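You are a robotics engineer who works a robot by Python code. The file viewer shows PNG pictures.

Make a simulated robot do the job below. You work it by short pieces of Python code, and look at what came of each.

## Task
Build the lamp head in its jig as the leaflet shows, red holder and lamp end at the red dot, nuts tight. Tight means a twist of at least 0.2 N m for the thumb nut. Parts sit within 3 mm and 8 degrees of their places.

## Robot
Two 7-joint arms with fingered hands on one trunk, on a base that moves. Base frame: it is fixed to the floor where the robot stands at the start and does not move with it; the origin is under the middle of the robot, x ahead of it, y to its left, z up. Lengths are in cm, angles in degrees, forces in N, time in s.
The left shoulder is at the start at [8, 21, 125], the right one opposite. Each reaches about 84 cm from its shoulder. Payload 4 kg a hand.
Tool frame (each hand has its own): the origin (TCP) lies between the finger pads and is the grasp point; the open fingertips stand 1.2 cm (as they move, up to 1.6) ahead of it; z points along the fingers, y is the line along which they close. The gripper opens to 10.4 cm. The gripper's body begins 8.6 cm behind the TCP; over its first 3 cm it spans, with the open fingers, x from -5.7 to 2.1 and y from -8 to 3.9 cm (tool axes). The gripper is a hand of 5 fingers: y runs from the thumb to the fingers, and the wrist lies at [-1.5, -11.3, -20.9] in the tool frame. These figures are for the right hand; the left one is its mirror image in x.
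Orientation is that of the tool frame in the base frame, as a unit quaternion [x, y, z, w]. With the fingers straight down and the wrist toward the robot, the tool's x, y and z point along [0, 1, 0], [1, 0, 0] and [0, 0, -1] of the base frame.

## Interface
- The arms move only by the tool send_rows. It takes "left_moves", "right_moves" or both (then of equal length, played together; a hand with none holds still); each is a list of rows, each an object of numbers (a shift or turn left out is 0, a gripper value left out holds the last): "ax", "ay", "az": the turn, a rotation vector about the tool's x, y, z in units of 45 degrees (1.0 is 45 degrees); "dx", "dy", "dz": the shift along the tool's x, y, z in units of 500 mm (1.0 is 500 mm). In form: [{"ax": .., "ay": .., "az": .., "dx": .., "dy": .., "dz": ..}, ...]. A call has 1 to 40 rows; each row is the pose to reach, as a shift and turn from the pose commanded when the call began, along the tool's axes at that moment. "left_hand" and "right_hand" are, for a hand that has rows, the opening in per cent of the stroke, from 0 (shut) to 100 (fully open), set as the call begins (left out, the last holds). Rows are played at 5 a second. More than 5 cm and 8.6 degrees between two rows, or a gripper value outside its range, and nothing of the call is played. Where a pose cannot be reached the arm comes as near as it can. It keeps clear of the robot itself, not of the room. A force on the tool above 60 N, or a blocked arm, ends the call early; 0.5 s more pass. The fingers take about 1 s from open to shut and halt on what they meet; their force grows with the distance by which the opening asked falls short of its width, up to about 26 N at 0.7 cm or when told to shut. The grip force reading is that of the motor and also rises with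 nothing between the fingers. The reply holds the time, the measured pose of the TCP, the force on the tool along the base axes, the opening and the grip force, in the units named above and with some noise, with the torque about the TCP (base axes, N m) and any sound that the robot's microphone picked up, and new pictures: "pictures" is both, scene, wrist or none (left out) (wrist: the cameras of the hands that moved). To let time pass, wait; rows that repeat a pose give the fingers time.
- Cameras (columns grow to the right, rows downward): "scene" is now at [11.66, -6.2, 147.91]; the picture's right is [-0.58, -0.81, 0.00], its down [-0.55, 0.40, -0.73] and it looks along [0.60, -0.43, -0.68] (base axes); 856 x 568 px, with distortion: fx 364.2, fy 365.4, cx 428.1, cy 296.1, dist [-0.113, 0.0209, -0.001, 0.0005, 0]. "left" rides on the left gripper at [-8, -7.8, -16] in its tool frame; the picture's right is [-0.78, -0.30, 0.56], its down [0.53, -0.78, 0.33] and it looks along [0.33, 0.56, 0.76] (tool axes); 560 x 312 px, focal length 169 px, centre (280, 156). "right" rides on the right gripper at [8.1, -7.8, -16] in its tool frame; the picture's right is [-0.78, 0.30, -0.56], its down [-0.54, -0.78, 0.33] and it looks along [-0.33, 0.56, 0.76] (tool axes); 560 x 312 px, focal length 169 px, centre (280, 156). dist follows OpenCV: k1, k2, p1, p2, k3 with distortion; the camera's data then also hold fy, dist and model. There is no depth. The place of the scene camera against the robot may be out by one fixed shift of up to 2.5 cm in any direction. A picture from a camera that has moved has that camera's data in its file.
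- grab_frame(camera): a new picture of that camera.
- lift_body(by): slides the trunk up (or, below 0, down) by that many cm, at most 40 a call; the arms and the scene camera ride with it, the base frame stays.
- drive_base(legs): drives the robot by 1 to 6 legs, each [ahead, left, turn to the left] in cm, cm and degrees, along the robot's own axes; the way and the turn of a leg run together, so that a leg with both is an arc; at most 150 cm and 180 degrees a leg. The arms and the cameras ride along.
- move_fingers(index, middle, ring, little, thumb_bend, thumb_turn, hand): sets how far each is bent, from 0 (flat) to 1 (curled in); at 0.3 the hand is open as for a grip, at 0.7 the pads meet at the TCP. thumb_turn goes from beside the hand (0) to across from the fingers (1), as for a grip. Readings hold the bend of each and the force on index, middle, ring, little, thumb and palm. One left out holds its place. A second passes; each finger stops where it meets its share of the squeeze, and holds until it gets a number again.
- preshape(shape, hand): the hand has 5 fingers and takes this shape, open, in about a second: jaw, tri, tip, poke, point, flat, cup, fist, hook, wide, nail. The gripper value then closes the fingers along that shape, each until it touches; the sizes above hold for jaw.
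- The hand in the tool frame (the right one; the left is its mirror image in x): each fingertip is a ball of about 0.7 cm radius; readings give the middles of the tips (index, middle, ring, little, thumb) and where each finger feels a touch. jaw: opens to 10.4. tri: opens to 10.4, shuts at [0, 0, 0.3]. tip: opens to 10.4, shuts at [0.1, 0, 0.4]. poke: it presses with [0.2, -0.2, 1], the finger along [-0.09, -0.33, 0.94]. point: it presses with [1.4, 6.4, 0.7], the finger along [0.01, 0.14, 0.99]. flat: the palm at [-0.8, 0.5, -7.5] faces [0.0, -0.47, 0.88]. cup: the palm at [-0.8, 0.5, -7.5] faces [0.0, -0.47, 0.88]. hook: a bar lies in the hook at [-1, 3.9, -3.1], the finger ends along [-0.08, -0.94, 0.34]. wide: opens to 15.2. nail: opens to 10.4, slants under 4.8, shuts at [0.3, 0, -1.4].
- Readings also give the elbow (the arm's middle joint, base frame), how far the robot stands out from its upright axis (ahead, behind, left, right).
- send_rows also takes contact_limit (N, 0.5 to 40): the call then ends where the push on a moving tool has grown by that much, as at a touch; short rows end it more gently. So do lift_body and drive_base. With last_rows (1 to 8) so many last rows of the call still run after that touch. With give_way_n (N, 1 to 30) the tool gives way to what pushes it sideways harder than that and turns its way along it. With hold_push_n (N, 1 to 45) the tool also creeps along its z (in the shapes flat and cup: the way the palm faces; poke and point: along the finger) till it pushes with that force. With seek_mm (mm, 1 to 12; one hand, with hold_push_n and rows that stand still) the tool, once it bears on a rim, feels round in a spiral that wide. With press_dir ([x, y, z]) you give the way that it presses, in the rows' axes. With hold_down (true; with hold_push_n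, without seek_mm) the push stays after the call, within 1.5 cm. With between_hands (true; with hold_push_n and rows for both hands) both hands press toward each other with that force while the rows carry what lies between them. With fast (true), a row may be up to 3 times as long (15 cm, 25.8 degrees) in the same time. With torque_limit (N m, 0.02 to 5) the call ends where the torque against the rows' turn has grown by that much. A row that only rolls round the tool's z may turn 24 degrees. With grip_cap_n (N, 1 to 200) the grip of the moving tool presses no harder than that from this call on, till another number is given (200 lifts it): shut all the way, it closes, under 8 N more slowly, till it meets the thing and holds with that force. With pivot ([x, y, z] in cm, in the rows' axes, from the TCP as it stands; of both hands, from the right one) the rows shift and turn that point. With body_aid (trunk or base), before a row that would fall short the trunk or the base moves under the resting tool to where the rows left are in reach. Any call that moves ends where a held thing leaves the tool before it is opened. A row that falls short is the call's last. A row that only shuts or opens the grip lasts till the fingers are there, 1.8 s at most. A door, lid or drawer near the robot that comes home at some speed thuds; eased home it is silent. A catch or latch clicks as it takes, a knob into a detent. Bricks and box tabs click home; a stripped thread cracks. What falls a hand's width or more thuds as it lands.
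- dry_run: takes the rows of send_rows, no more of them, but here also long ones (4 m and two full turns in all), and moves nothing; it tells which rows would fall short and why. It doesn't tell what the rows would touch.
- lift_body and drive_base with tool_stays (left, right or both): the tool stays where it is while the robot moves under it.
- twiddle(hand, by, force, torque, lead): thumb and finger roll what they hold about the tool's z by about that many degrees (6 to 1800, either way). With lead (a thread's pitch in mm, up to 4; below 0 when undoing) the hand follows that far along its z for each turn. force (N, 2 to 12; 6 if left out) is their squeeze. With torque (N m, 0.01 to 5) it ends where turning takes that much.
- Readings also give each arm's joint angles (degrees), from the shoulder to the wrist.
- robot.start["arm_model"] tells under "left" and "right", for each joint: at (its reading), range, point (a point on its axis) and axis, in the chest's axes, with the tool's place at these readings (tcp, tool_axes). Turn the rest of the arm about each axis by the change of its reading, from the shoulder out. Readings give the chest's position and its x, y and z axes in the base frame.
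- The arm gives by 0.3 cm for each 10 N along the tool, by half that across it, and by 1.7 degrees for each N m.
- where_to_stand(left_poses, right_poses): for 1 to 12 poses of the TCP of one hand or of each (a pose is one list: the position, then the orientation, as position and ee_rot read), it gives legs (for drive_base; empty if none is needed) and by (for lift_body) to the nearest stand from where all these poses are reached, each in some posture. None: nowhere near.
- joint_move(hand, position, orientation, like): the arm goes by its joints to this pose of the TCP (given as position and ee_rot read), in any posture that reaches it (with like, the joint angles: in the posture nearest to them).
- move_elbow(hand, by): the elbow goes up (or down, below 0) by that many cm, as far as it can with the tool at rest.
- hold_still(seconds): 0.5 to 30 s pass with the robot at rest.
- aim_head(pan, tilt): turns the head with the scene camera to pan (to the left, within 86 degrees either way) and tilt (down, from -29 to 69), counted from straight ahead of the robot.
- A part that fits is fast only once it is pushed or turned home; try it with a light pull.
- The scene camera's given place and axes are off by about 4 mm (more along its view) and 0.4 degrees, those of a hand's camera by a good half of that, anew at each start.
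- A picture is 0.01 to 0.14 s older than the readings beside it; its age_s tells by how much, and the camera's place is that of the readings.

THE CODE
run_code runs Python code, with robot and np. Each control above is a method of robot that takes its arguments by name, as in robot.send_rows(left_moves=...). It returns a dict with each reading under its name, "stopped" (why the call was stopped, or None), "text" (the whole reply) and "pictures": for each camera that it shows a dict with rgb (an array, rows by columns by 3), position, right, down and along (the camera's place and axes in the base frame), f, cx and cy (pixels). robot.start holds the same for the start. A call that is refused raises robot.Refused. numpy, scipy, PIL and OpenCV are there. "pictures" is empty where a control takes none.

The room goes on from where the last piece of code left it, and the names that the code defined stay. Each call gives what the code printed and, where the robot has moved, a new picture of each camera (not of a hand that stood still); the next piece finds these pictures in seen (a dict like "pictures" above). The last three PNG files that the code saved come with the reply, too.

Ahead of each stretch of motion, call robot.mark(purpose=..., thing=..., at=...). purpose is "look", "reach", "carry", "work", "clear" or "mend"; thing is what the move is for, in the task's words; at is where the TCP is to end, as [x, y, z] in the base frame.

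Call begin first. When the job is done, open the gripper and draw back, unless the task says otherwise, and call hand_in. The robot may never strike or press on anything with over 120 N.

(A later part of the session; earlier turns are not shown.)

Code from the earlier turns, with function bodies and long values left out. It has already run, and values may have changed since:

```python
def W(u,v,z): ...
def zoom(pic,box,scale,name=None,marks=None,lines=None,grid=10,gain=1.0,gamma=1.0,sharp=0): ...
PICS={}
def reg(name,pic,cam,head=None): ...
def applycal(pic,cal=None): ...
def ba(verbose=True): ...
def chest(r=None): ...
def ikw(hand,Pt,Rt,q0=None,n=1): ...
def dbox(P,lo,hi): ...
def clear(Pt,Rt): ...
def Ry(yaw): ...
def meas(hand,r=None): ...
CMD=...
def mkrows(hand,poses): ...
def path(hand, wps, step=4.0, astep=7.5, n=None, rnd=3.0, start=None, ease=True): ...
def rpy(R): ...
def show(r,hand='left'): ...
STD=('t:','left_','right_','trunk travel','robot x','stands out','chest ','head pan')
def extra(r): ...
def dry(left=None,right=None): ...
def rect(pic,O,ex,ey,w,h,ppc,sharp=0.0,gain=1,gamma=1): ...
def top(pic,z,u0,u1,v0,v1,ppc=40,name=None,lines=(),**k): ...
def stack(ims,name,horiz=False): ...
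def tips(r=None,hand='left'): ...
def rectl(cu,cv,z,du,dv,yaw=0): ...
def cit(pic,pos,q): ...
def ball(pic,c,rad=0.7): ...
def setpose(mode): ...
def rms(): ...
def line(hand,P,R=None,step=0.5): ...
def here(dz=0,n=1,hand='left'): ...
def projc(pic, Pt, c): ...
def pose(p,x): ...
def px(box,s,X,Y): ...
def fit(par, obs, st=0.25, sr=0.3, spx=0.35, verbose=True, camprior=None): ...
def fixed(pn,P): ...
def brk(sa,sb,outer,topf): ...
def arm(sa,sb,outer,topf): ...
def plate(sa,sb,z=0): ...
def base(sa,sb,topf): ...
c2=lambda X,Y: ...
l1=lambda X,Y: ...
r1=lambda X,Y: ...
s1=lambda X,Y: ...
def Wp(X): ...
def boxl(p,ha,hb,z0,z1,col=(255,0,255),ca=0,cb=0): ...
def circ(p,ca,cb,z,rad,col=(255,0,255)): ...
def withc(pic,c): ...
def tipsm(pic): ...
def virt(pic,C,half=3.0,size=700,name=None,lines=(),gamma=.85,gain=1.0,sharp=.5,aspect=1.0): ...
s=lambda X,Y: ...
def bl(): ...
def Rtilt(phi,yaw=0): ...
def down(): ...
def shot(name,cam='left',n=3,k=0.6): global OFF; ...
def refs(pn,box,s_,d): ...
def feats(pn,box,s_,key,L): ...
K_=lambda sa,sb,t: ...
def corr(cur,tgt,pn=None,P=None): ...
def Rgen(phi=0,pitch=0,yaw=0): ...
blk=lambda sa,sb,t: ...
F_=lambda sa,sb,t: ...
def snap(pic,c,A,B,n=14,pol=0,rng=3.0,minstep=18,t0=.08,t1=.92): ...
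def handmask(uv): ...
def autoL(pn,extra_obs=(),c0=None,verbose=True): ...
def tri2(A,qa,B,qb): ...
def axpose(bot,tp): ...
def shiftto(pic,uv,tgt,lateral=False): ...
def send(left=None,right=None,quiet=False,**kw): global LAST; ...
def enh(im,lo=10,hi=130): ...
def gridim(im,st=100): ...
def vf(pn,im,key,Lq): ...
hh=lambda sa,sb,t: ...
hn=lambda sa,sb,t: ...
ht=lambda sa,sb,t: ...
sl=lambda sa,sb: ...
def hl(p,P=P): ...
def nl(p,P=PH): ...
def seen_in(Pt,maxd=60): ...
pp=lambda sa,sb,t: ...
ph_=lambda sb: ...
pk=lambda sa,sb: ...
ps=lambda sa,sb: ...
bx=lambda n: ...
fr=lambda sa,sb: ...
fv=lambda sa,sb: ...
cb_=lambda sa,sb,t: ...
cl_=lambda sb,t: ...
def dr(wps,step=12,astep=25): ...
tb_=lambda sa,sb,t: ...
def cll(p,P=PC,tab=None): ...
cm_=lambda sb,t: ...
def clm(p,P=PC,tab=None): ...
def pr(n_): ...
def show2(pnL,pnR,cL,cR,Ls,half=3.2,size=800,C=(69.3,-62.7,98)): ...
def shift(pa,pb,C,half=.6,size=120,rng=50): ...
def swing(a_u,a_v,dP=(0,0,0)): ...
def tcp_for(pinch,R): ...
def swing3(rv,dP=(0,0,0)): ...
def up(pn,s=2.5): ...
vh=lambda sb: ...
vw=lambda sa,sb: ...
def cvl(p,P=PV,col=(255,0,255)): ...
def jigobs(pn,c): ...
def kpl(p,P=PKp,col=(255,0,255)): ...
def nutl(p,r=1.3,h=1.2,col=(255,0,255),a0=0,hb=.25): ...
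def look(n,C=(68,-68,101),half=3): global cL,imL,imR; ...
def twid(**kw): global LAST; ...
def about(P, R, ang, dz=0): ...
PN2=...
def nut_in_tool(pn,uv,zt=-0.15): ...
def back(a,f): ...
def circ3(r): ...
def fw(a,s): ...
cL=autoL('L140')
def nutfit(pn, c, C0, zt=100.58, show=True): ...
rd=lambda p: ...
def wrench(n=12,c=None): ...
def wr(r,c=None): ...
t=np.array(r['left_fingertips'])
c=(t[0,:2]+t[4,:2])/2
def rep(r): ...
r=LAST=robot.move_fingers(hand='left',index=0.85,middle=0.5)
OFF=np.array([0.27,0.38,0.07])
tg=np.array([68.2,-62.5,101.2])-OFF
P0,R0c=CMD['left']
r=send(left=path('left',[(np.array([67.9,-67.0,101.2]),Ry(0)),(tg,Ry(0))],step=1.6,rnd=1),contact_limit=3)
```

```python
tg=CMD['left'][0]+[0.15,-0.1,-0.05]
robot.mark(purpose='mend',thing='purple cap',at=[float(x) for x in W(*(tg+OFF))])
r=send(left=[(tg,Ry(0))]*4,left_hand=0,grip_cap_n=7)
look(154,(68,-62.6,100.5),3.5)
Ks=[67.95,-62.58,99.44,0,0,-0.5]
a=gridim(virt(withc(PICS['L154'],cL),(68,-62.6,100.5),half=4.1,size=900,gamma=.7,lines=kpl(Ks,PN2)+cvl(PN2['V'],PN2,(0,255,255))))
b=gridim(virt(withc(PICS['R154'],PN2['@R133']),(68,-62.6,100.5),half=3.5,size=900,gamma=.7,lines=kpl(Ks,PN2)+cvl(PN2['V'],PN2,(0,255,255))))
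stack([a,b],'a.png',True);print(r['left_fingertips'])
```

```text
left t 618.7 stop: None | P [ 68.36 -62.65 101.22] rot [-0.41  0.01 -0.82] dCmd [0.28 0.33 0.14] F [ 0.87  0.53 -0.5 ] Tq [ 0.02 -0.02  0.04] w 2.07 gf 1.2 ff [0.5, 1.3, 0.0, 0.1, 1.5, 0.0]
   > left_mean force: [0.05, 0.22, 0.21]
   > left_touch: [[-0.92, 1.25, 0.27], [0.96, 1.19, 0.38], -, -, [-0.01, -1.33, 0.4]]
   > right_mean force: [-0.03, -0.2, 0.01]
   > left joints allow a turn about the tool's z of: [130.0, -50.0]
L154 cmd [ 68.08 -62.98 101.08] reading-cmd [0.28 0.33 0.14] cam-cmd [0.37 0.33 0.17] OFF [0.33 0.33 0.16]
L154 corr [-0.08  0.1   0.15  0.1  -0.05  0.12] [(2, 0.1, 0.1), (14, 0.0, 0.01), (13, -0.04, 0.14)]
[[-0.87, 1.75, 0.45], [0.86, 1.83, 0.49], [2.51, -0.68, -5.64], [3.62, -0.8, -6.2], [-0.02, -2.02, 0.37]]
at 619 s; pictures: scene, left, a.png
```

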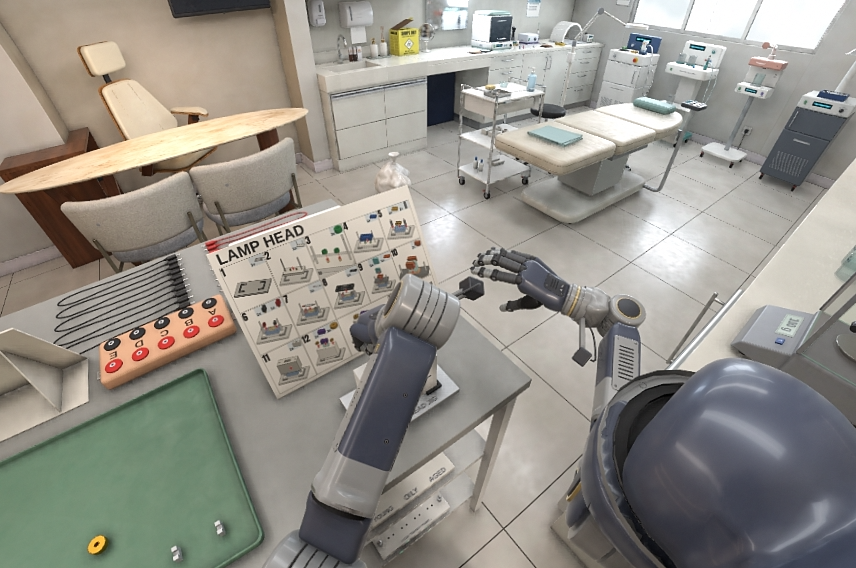

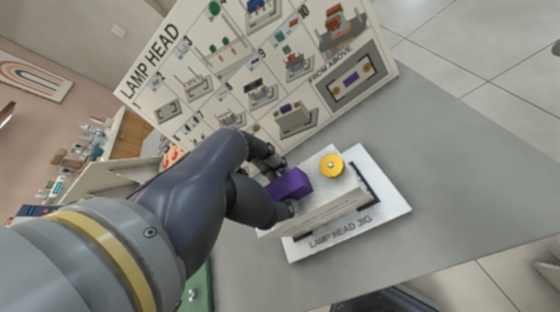

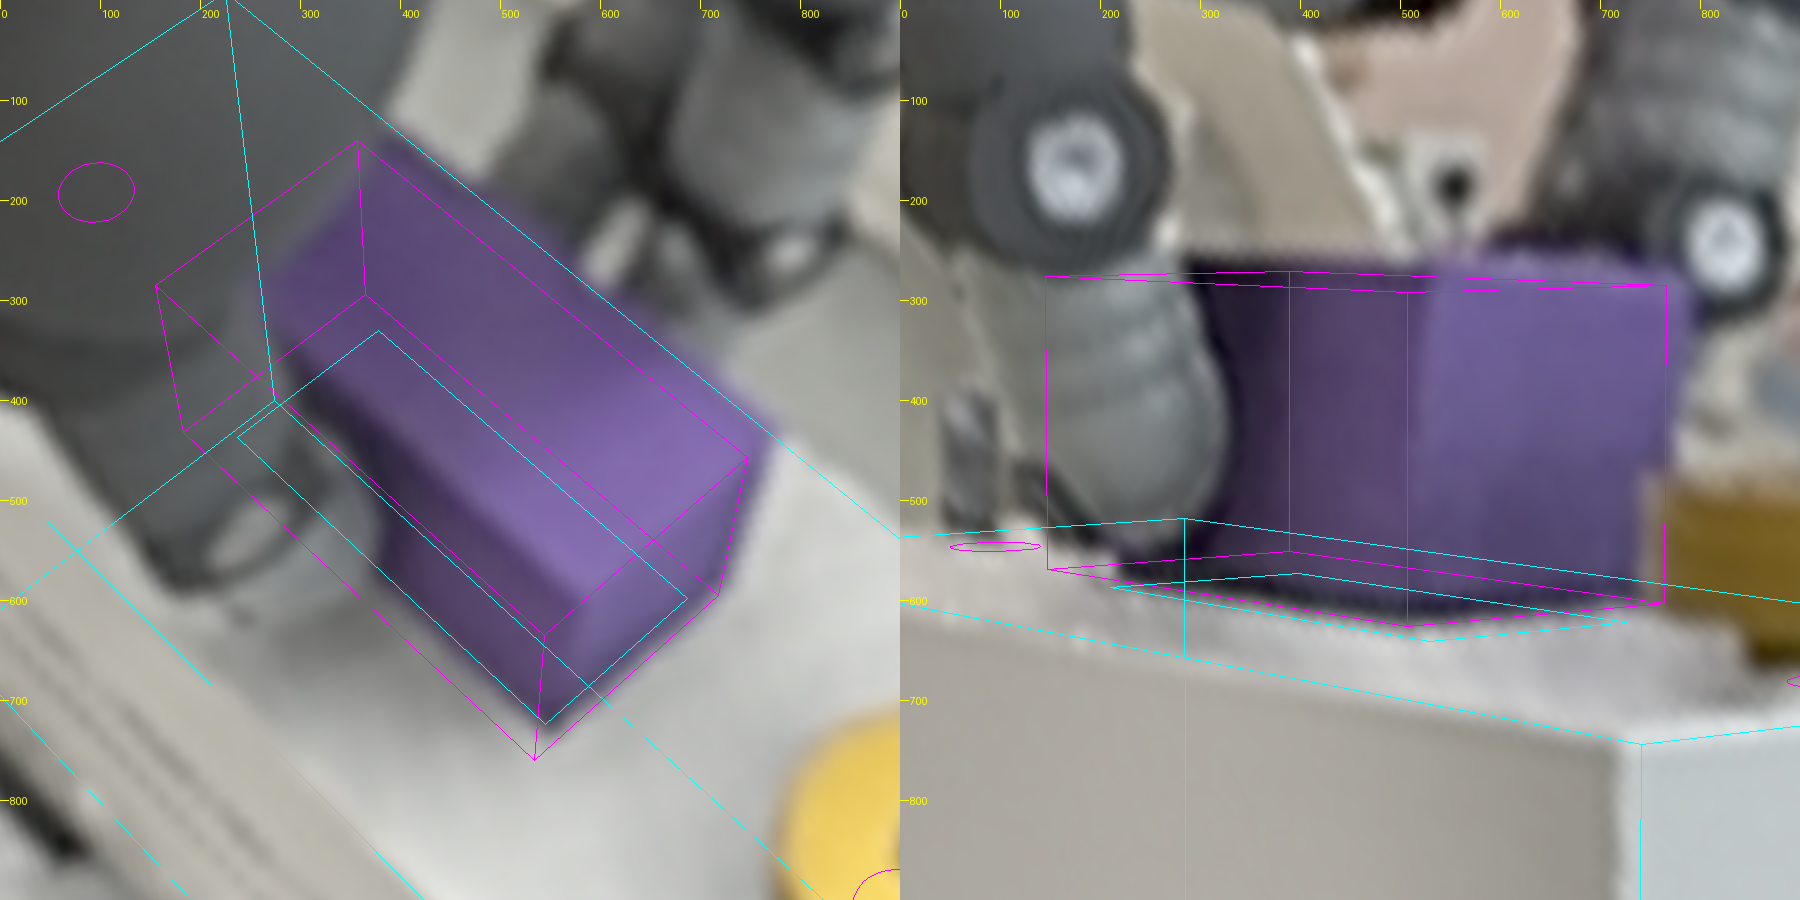

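```python
def Rfix(pn):
    p=dict(PICS[pn]);q=PICS['R133']
    for k in('position','right','down','along'): p[k]=q[k]
    return withc(p,PN2['@R133'])
def capview(n):
    look(n,(68,-62.6,100.5),3.5)
    a=gridim(virt(withc(PICS[f'L{n}'],cL),(68,-62.6,100.5),half=4.1,size=900,gamma=.7,lines=kpl(Ks,PN2)))
    b=gridim(virt(Rfix(f'R{n}'),(68,-62.6,100.5),half=3.5,size=900,gamma=.7,lines=kpl(Ks,PN2)+cvl(PN2['V'],PN2,(0,255,255))[:8]))
    stack([a,b],'a.png',True)
P0=CMD['left'][0];tg=P0+[-0.38,0.0,0]
robot.mark(purpose='mend',thing='purple cap',at=[float(x) for x in W(*(tg+OFF+[0,0,-.1]))])
r=send(left=[(P0+[-.1,0,0],Ry(0)),(P0+[-.25,0,0],Ry(0)),(tg,Ry(0))],left_hand=0,grip_cap_n=10)
r=send(left=here(0,6),hold_push_n=5)
capview(155)
```

```text
left t 619.9 stop: None | P [ 68.14 -62.56 101.14] rot [-0.39 -0.15 -0.92] dCmd [0.44 0.42 0.06] F [0.4  0.67 0.1 ] Tq [ 0.02 -0.02  0.03] w 2.03 gf 9.8 ff [4.2, 5.0, 0.0, 0.0, 9.1, 0.1]
   > left_touch: [[-0.92, 1.26, 0.32], [0.87, 1.13, 0.3], -, -, [0.0, -1.35, 0.39]]
   > left joints allow a turn about the tool's z of: [140.0, -50.0]
left t 621.4 stop: None | P [ 68.03 -62.67 100.95] rot [-0.52 -0.34 -0.82] dCmd [0.33 0.31 0.16] F [ 0.13 -0.06  4.7 ] Tq [ 0.01 -0.06  0.02] w 2.09 gf 10.1 ff [4.5, 5.2, 0.1, 0.0, 9.7, 0.0]
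   > left_mean force: [0.73, 0.02, 3.65]
   > left_touch: [[-0.81, 1.21, 0.29], [0.93, 1.25, 0.27], -, -, [0.04, -1.32, 0.36]]
   > right_mean force: [0.05, -0.06, 0.12]
   > left joints allow a turn about the tool's z of: [130.0, -50.0]
L155 cmd [ 67.7  -62.98 100.79] reading-cmd [0.33 0.31 0.16] cam-cmd [0.28 0.35 0.19] OFF [0.3  0.33 0.18]
L155 corr [-0.06  0.08  0.14  0.09 -0.05  0.19] [(2, 0.1, 0.1), (14, 0.0, 0.0), (12, -0.05, 0.1)]
at 621 s; pictures: scene, left, a.png
```

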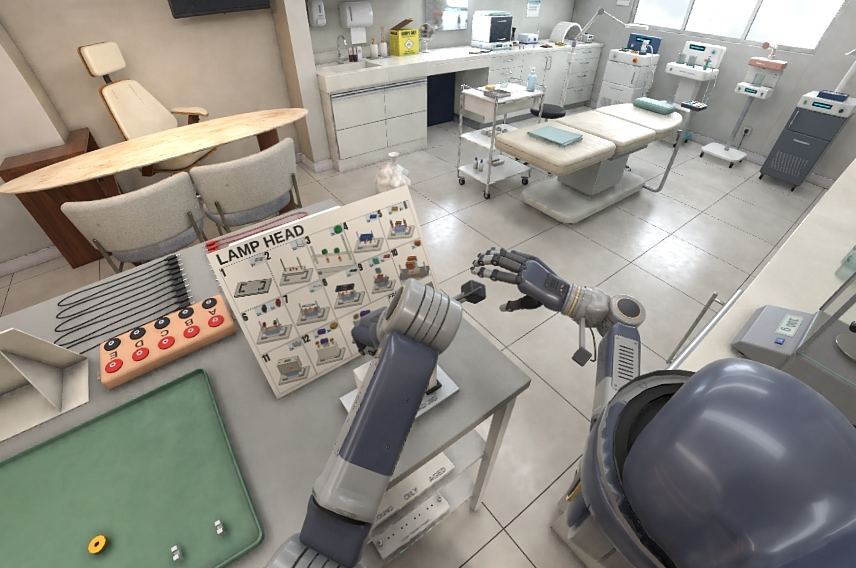

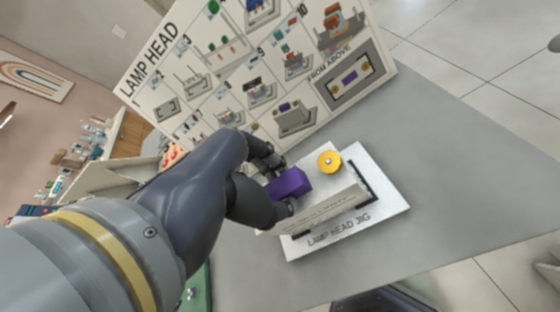

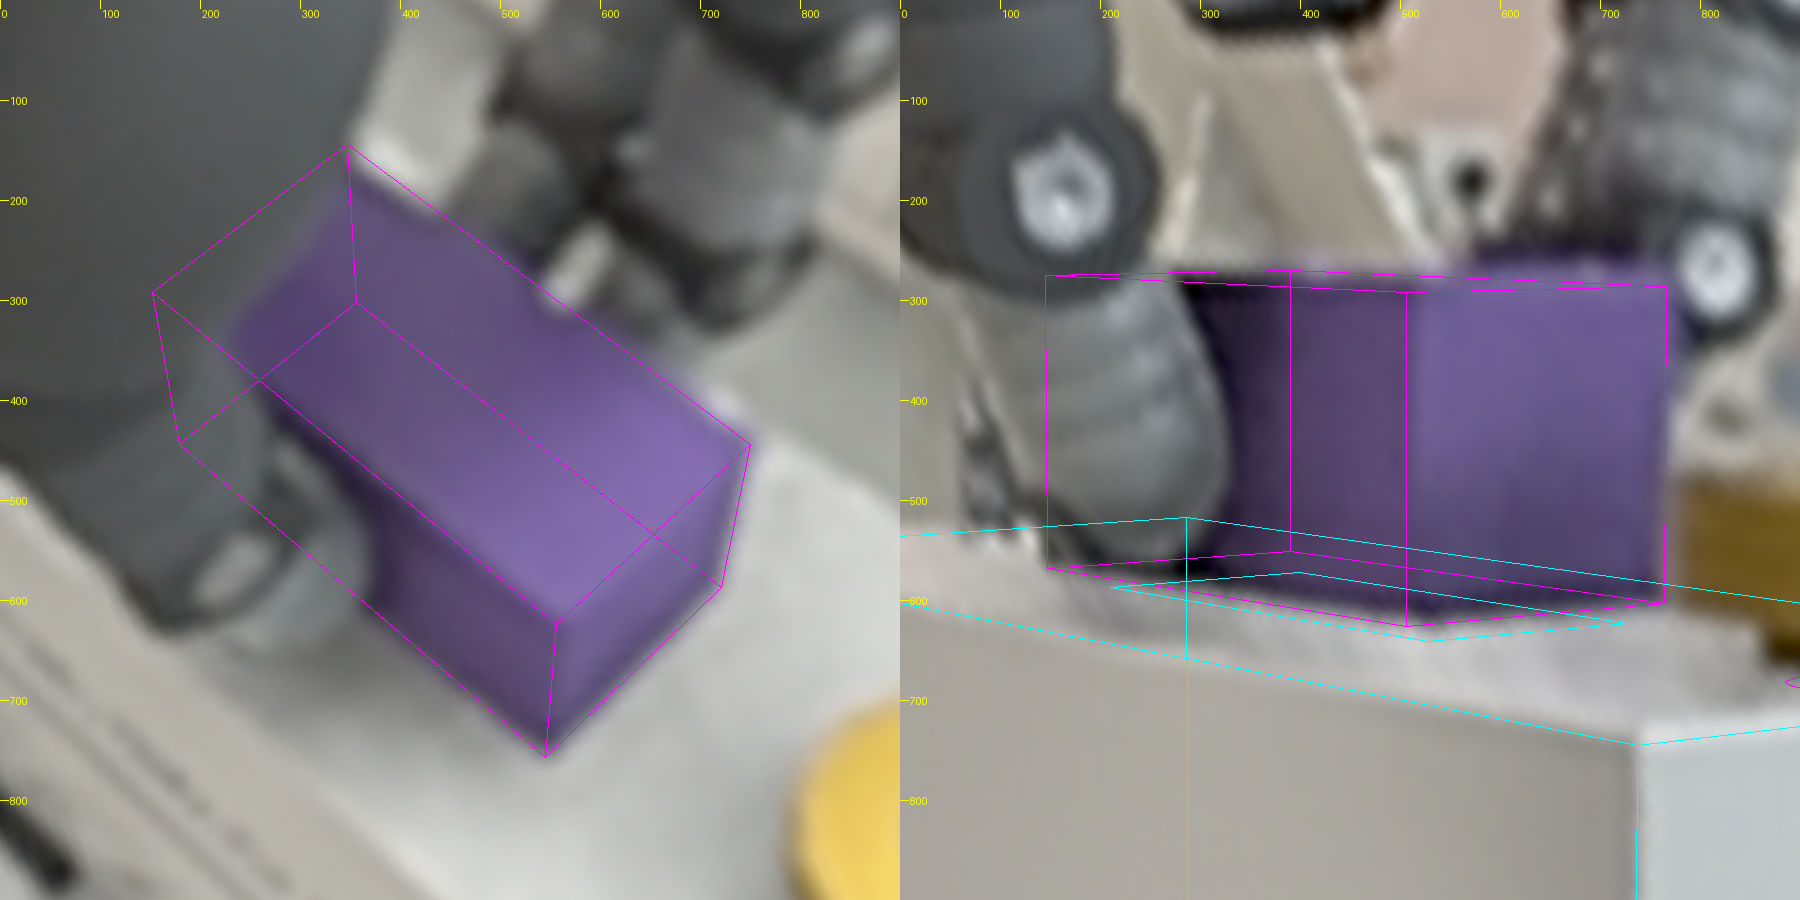

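```python
robot.mark(purpose='mend',thing='purple cap',at=[float(x) for x in W(*(CMD['left'][0]+OFF))])
r=send(left=here(0,6),hold_push_n=10,left_hand=0,grip_cap_n=18)
print([k for k in r if 'sound' in k or 'mic' in k or 'hear' in k],STD)
capview(156)
for C in [(66.8,-65,101.8),(69.2,-65,101.8),(66.8,-65,99.5),(69.2,-65,100.5),(65.2,-69.4,99.3)]: print(C,shift('R123','R156',C,half=.6,rng=30),shift('R155','R156',C,half=.6,rng=30))
```

```text
left t 622.8 stop: None | P [ 68.15 -62.69 100.86] rot [-0.65 -0.52 -0.82] dCmd [0.45 0.29 0.18] F [ 0.3   0.64 10.4 ] Tq [-0.04 -0.06  0.04] w 2.08 gf 18.5 ff [8.9, 9.5, 0.0, 0.0, 18.5, 0.0]
   > left_mean force: [-0.36, 0.52, 8.15]
   > left_touch: [[-0.79, 1.2, 0.29], [0.66, 1.19, 0.33], -, -, [0.06, -1.27, 0.31]]
   > right_mean force: [-0.12, 0.23, -0.1]
   > left joints allow a turn about the tool's z of: [130.0, -50.0]
[] ('t:', 'left_', 'right_', 'trunk travel', 'robot x', 'stands out', 'chest ', 'head pan')
L156 cmd [ 67.7  -62.98 100.68] reading-cmd [0.45 0.29 0.18] cam-cmd [0.45 0.4  0.22] OFF [0.45 0.35 0.2 ]
L156 corr [-0.17  0.05  0.16  0.08 -0.01  0.15] [(2, 0.11, 0.11), (14, 0.02, 0.02), (12, -0.04, 0.11)]
(66.8, -65, 101.8) (np.float64(-0.01), np.float64(-0.03), 0.902) (np.float64(0.03), np.float64(0.06), 0.945)
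(69.2, -65, 101.8) (np.float64(0.26), np.float64(-0.3), 0.419) (np.float64(0.0), np.float64(0.1), 0.949)
(66.8, -65, 99.5) (np.float64(0.14), np.float64(0.04), 0.994) (np.float64(-0.04), np.float64(0.04), 0.994)
(69.2, -65, 100.5) (np.float64(0.2), np.float64(-0.3), 0.383) (np.float64(0.03), np.float64(0.04), 0.989)
(65.2, -69.4, 99.3) (np.float64(0.01), np.float64(0.11), 0.668) (np.float64(0.05), np.float64(0.01), 0.993)
at 623 s; pictures: scene, a.png
```

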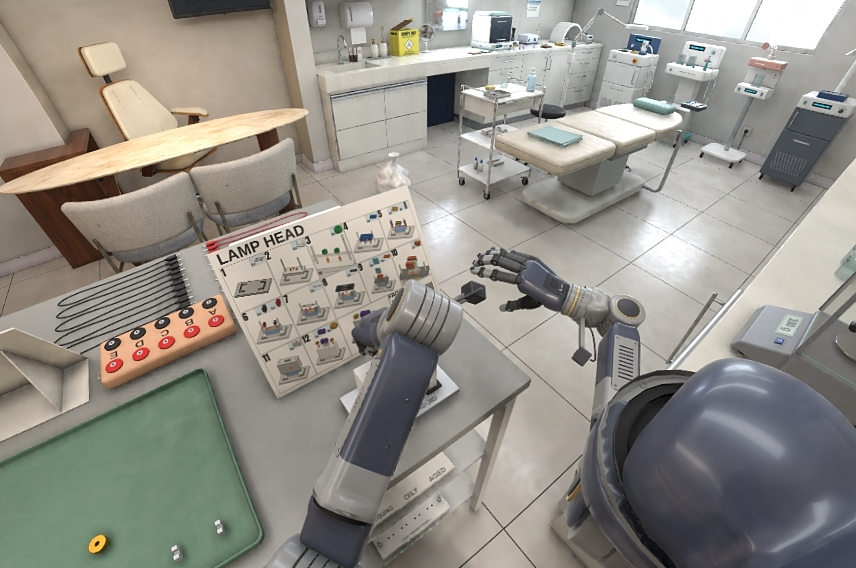

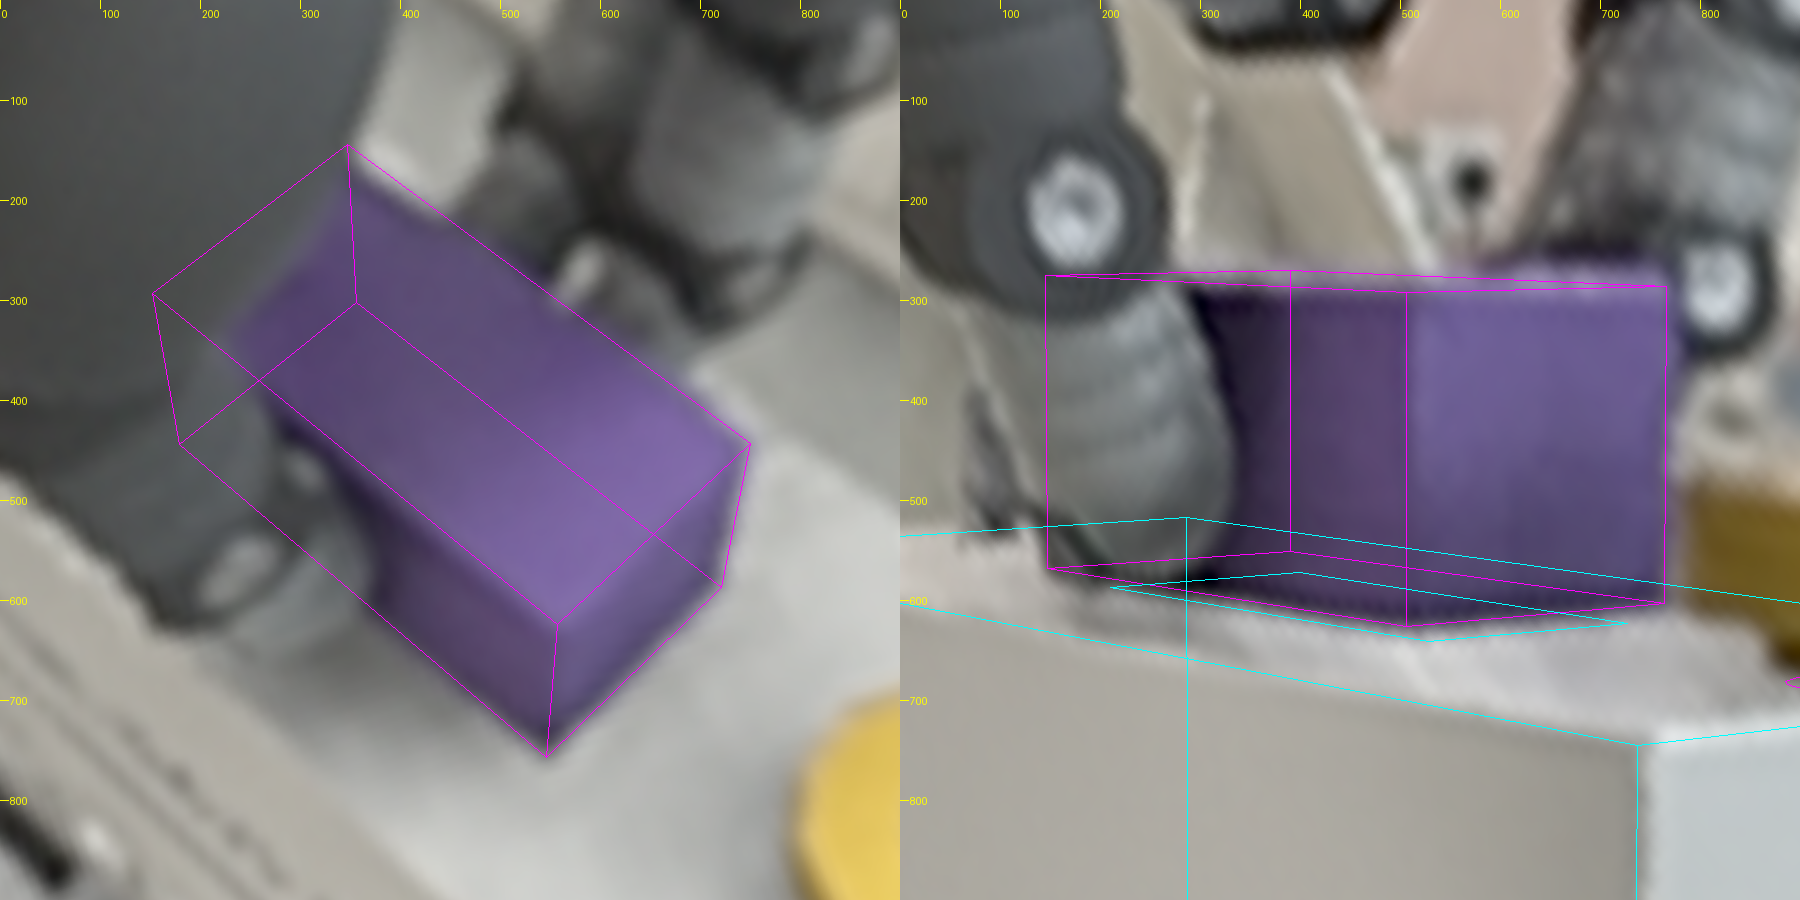

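```python
robot.mark(purpose='work',thing='purple cap',at=[float(x) for x in W(*(CMD['left'][0]+OFF+[0,0,.3]))])
r=send(left=here(0.3,4))
capview(157)
for C in [(66.8,-65,101.8),(69.2,-65,101.8),(66.8,-65,99.5),(65.2,-69.4,99.3)]: print(C,shift('R156','R157',C,half=.6,rng=50))
```

```text
left t 623.7 stop: None | P [ 68.04 -62.62 100.98] rot [-0.45 -0.24 -0.92] dCmd [ 0.34  0.36 -0.  ] F [-0.77  0.68  4.8 ] Tq [ 0.02 -0.06  0.02] w 2.07 gf 18.2 ff [8.7, 8.8, 0.0, 0.0, 17.9, 0.0]
   > left_mean force: [-0.13, 0.28, 5.09]
   > left_touch: [[-0.77, 1.2, 0.27], [0.86, 1.15, 0.29], -, -, [0.01, -1.33, 0.32]]
   > right_mean force: [-0.13, 0.22, -0.2]
   > left joints allow a turn about the tool's z of: [130.0, -50.0]
L157 cmd [ 67.7  -62.98 100.98] reading-cmd [ 0.34  0.36 -0.  ] cam-cmd [ 0.28  0.3  -0.09] OFF [ 0.31  0.33 -0.05]
L157 corr [-0.05  0.1   0.12  0.1  -0.06  0.12] [(2, 0.08, 0.08), (14, -0.0, 0.01), (12, -0.11, 0.11)]
(66.8, -65, 101.8) (np.float64(-0.04), np.float64(-0.01), 0.983)
(69.2, -65, 101.8) (np.float64(-0.04), np.float64(-0.04), 0.974)
(66.8, -65, 99.5) (np.float64(-0.02), np.float64(-0.02), 0.998)
(65.2, -69.4, 99.3) (np.float64(-0.05), np.float64(-0.01), 0.991)
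at 624 s; pictures: scene, a.png
```

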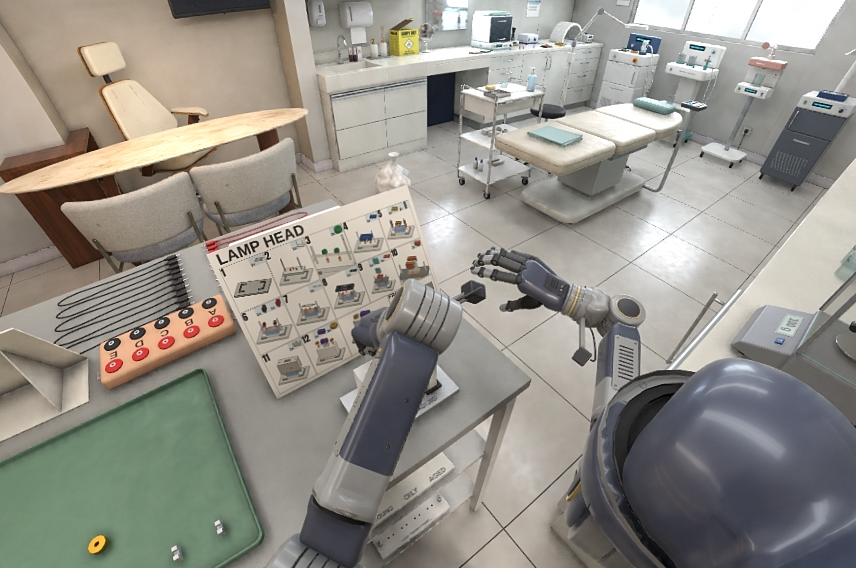

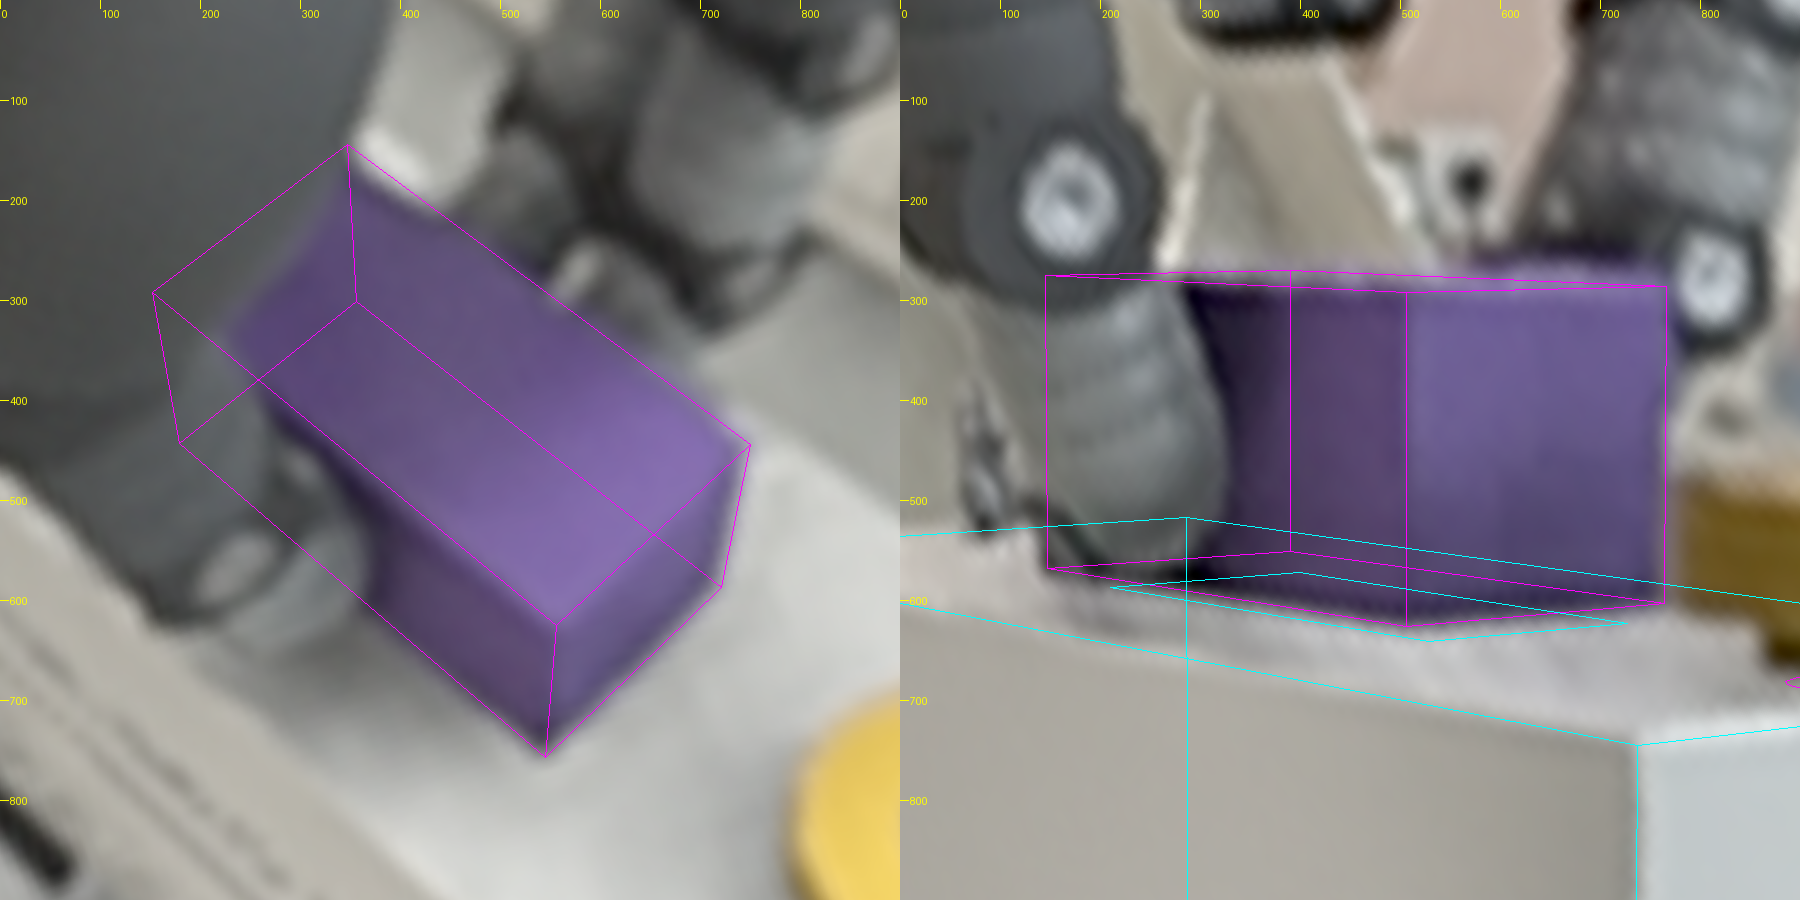

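```python
r=send(left=here(0.25,1)+here(0.5,4))
capview(158)
for C in [(66.8,-65,101.8),(69.2,-65,101.8),(66.8,-65,99.5),(65.2,-69.4,99.3)]: print(C,shift('R156','R158',C,half=.6,rng=50))
```

```text
left t 624.8 stop: None | P [ 68.05 -62.59 100.94] rot [-0.32 -0.06 -0.92] dCmd [ 0.35  0.39 -0.54] F [0.65 0.55 0.2 ] Tq [ 0.03  0.   -0.01] w 2.03 gf 18.2 ff [8.1, 8.3, 0.0, 0.2, 16.4, 0.0]
   > left_mean force: [0.65, 0.02, -0.04]
   > left_touch: [[-0.9, 1.2, 0.36], [0.75, 1.24, 0.31], -, -, [0.01, -1.24, 0.36]]
   > right_mean force: [0.14, 0.17, -0.1]
   > left joints allow a turn about the tool's z of: [140.0, -50.0]
L158 cmd [ 67.7  -62.98 101.48] reading-cmd [ 0.35  0.39 -0.54] cam-cmd [ 0.31  0.26 -0.55] OFF [ 0.33  0.32 -0.55]
L158 corr [-0.05  0.13  0.23  0.12 -0.08  0.05] [(2, 0.15, 0.15), (14, -0.01, 0.03), (11, 0.01, 0.1)]
(66.8, -65, 101.8) (np.float64(-0.05), np.float64(-0.11), 0.952)
(69.2, -65, 101.8) (np.float64(-0.07), np.float64(-0.17), 0.96)
(66.8, -65, 99.5) (np.float64(0.02), np.float64(-0.04), 0.993)
(65.2, -69.4, 99.3) (np.float64(-0.06), np.float64(-0.01), 0.992)
at 625 s; pictures: scene, a.png
```

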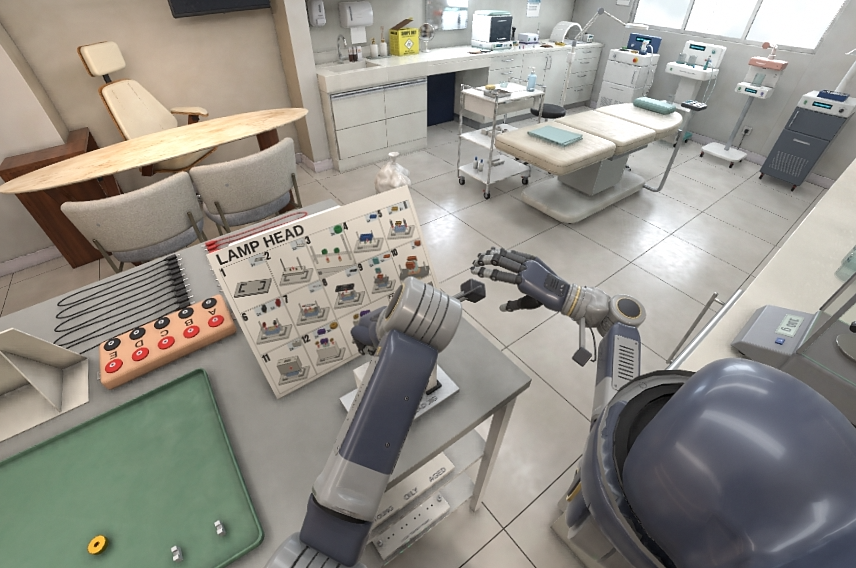

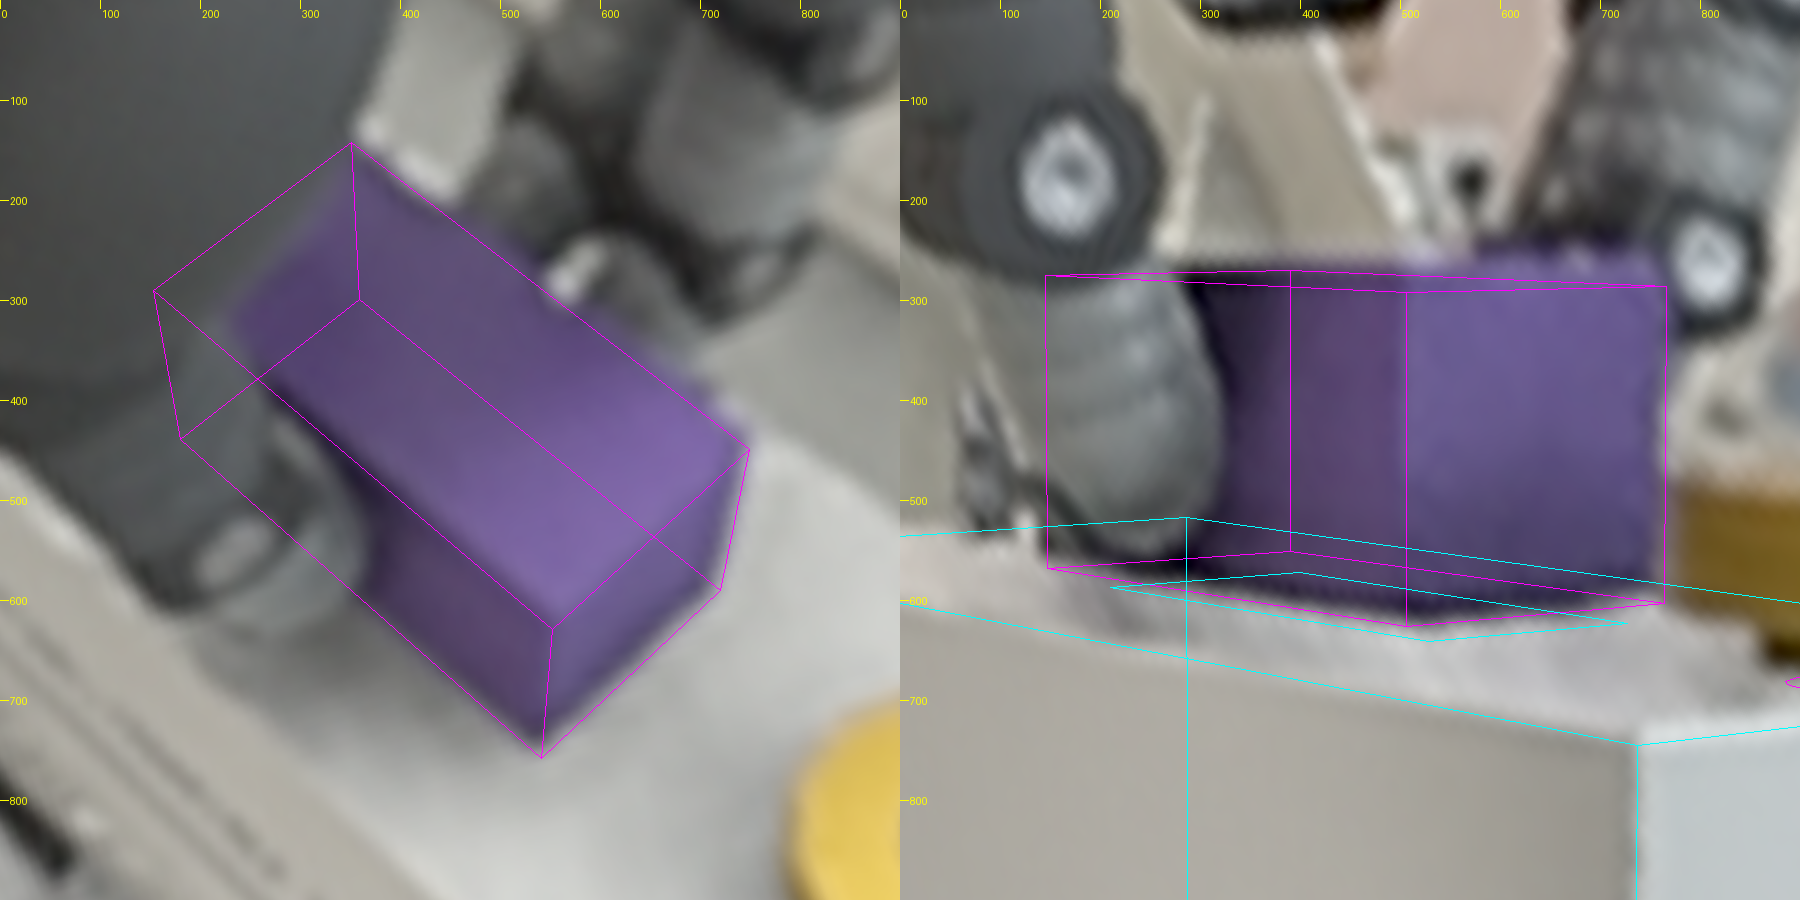

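```python
r=send(left=here(0.2,1)+here(0.4,4))
capview(159)
for C in [(66.8,-65,101.8),(69.2,-65,101.8),(66.8,-65,99.5),(65.2,-69.4,99.3)]: print(C,shift('R156','R159',C,half=.6,rng=70))
```

```text
left t 625.9 stop: None | P [ 68.08 -62.61 101.43] rot [-0.32 -0.06 -0.92] dCmd [ 0.38  0.37 -0.45] F [-0.05 -0.44  0.3 ] Tq [-0.   -0.02 -0.04] w 1.94 gf 18.3 ff [8.2, 9.0, 0.0, 0.1, 17.0, 0.0]
   > left_mean force: [-0.02, 0.08, -0.06]
   > left_touch: [[-0.92, 1.34, 0.33], [0.94, 1.27, 0.33], -, -, [0.15, -1.2, 0.31]]
   > right_mean force: [0.39, 0.14, -0.12]
   > left joints allow a turn about the tool's z of: [140.0, -50.0]
L159 cmd [ 67.7  -62.98 101.88] reading-cmd [ 0.38  0.37 -0.45] cam-cmd [ 0.28  0.54 -0.4 ] OFF [ 0.33  0.46 -0.43]
L159 corr [-0.06  0.05  0.15  0.09 -0.05  0.07] [(2, 0.11, 0.11), (14, 0.01, 0.05), (11, 0.0, 0.09)]
(66.8, -65, 101.8) (np.float64(0.0), np.float64(-0.59), 0.862)
(69.2, -65, 101.8) (np.float64(-0.05), np.float64(-0.57), 0.922)
(66.8, -65, 99.5) (np.float64(0.04), np.float64(-0.06), 0.985)
(65.2, -69.4, 99.3) (np.float64(-0.07), np.float64(-0.01), 0.988)
at 626 s; pictures: scene, left, a.png
```

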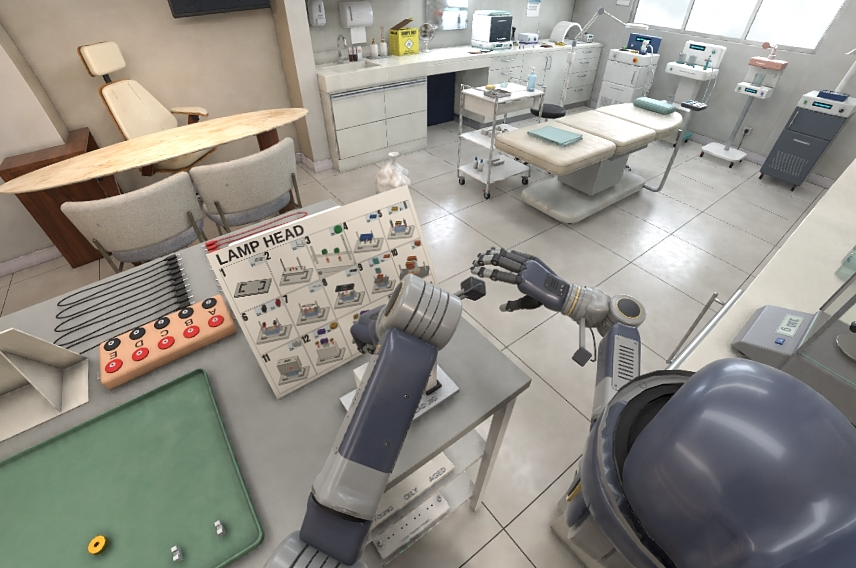

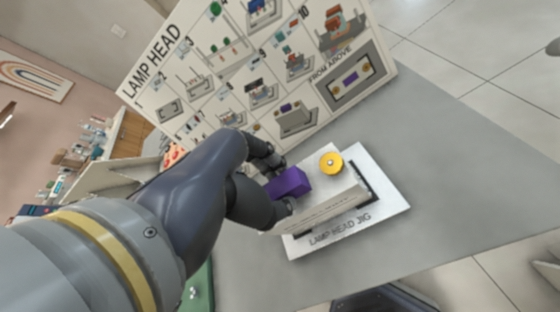

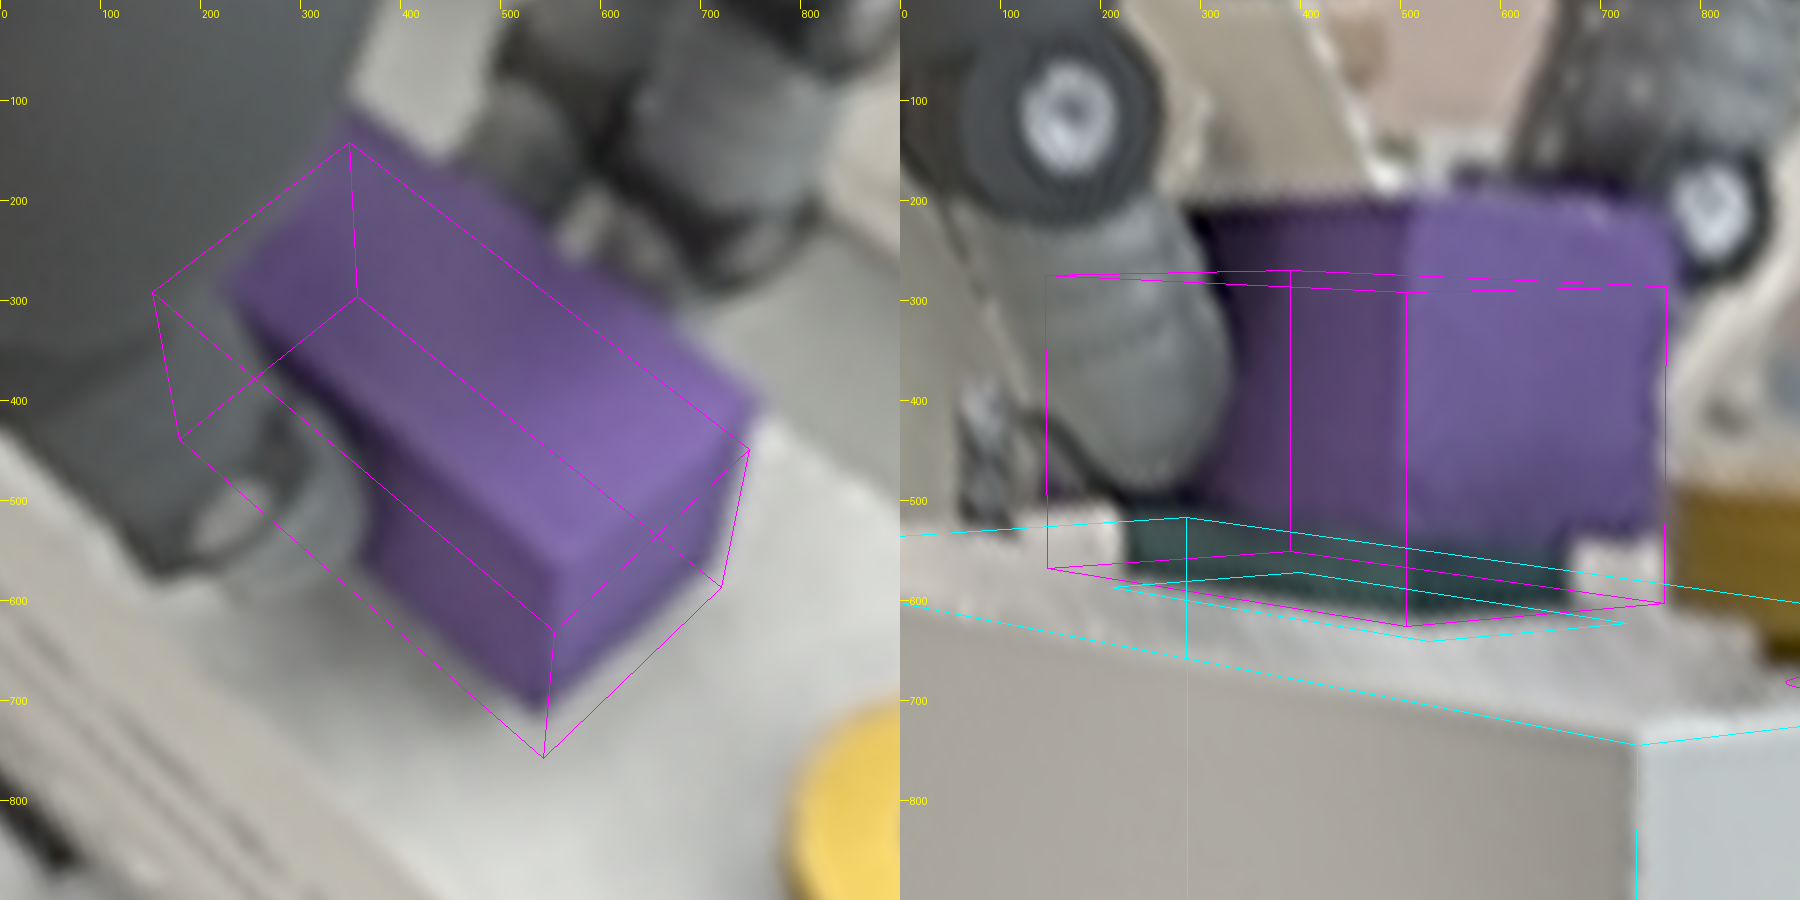

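```python
OFF=np.array([0.33,0.38,-0.45]);P0=CMD['left'][0].copy()
robot.mark(purpose='mend',thing='purple cap',at=[float(x) for x in W(*(P0+OFF+[0,0,-.5]))])
r=send(left=path('left',[(P0+[0,0,1.95],None)],step=0.9))
capview(160)
```

```text
left t 627.0 stop: None | P [ 68.05 -62.57 103.49] rot [-0.32 -0.06 -0.92] dCmd [ 0.35  0.41 -0.34] F [-0.79 -0.18  0.5 ] Tq [ 0.02  0.01 -0.02] w 1.94 gf 18.0 ff [8.1, 8.7, 0.1, 0.0, 16.8, 0.0]
   > left_touch: [[-0.9, 1.29, 0.34], [0.84, 1.27, 0.38], -, -, [0.07, -1.23, 0.3]]
   > left joints allow a turn about the tool's z of: [140.0, -50.0]
L160 cmd [ 67.7  -62.98 103.83] reading-cmd [ 0.35  0.41 -0.34] cam-cmd [ 0.29  0.24 -0.51] OFF [ 0.32  0.32 -0.43]
L160 corr [-0.07  0.08  0.15  0.1  -0.05  0.02] [(2, 0.12, 0.12), (14, -0.01, 0.01), (12, -0.06, 0.11)]
at 627 s; pictures: scene, left, a.png
```

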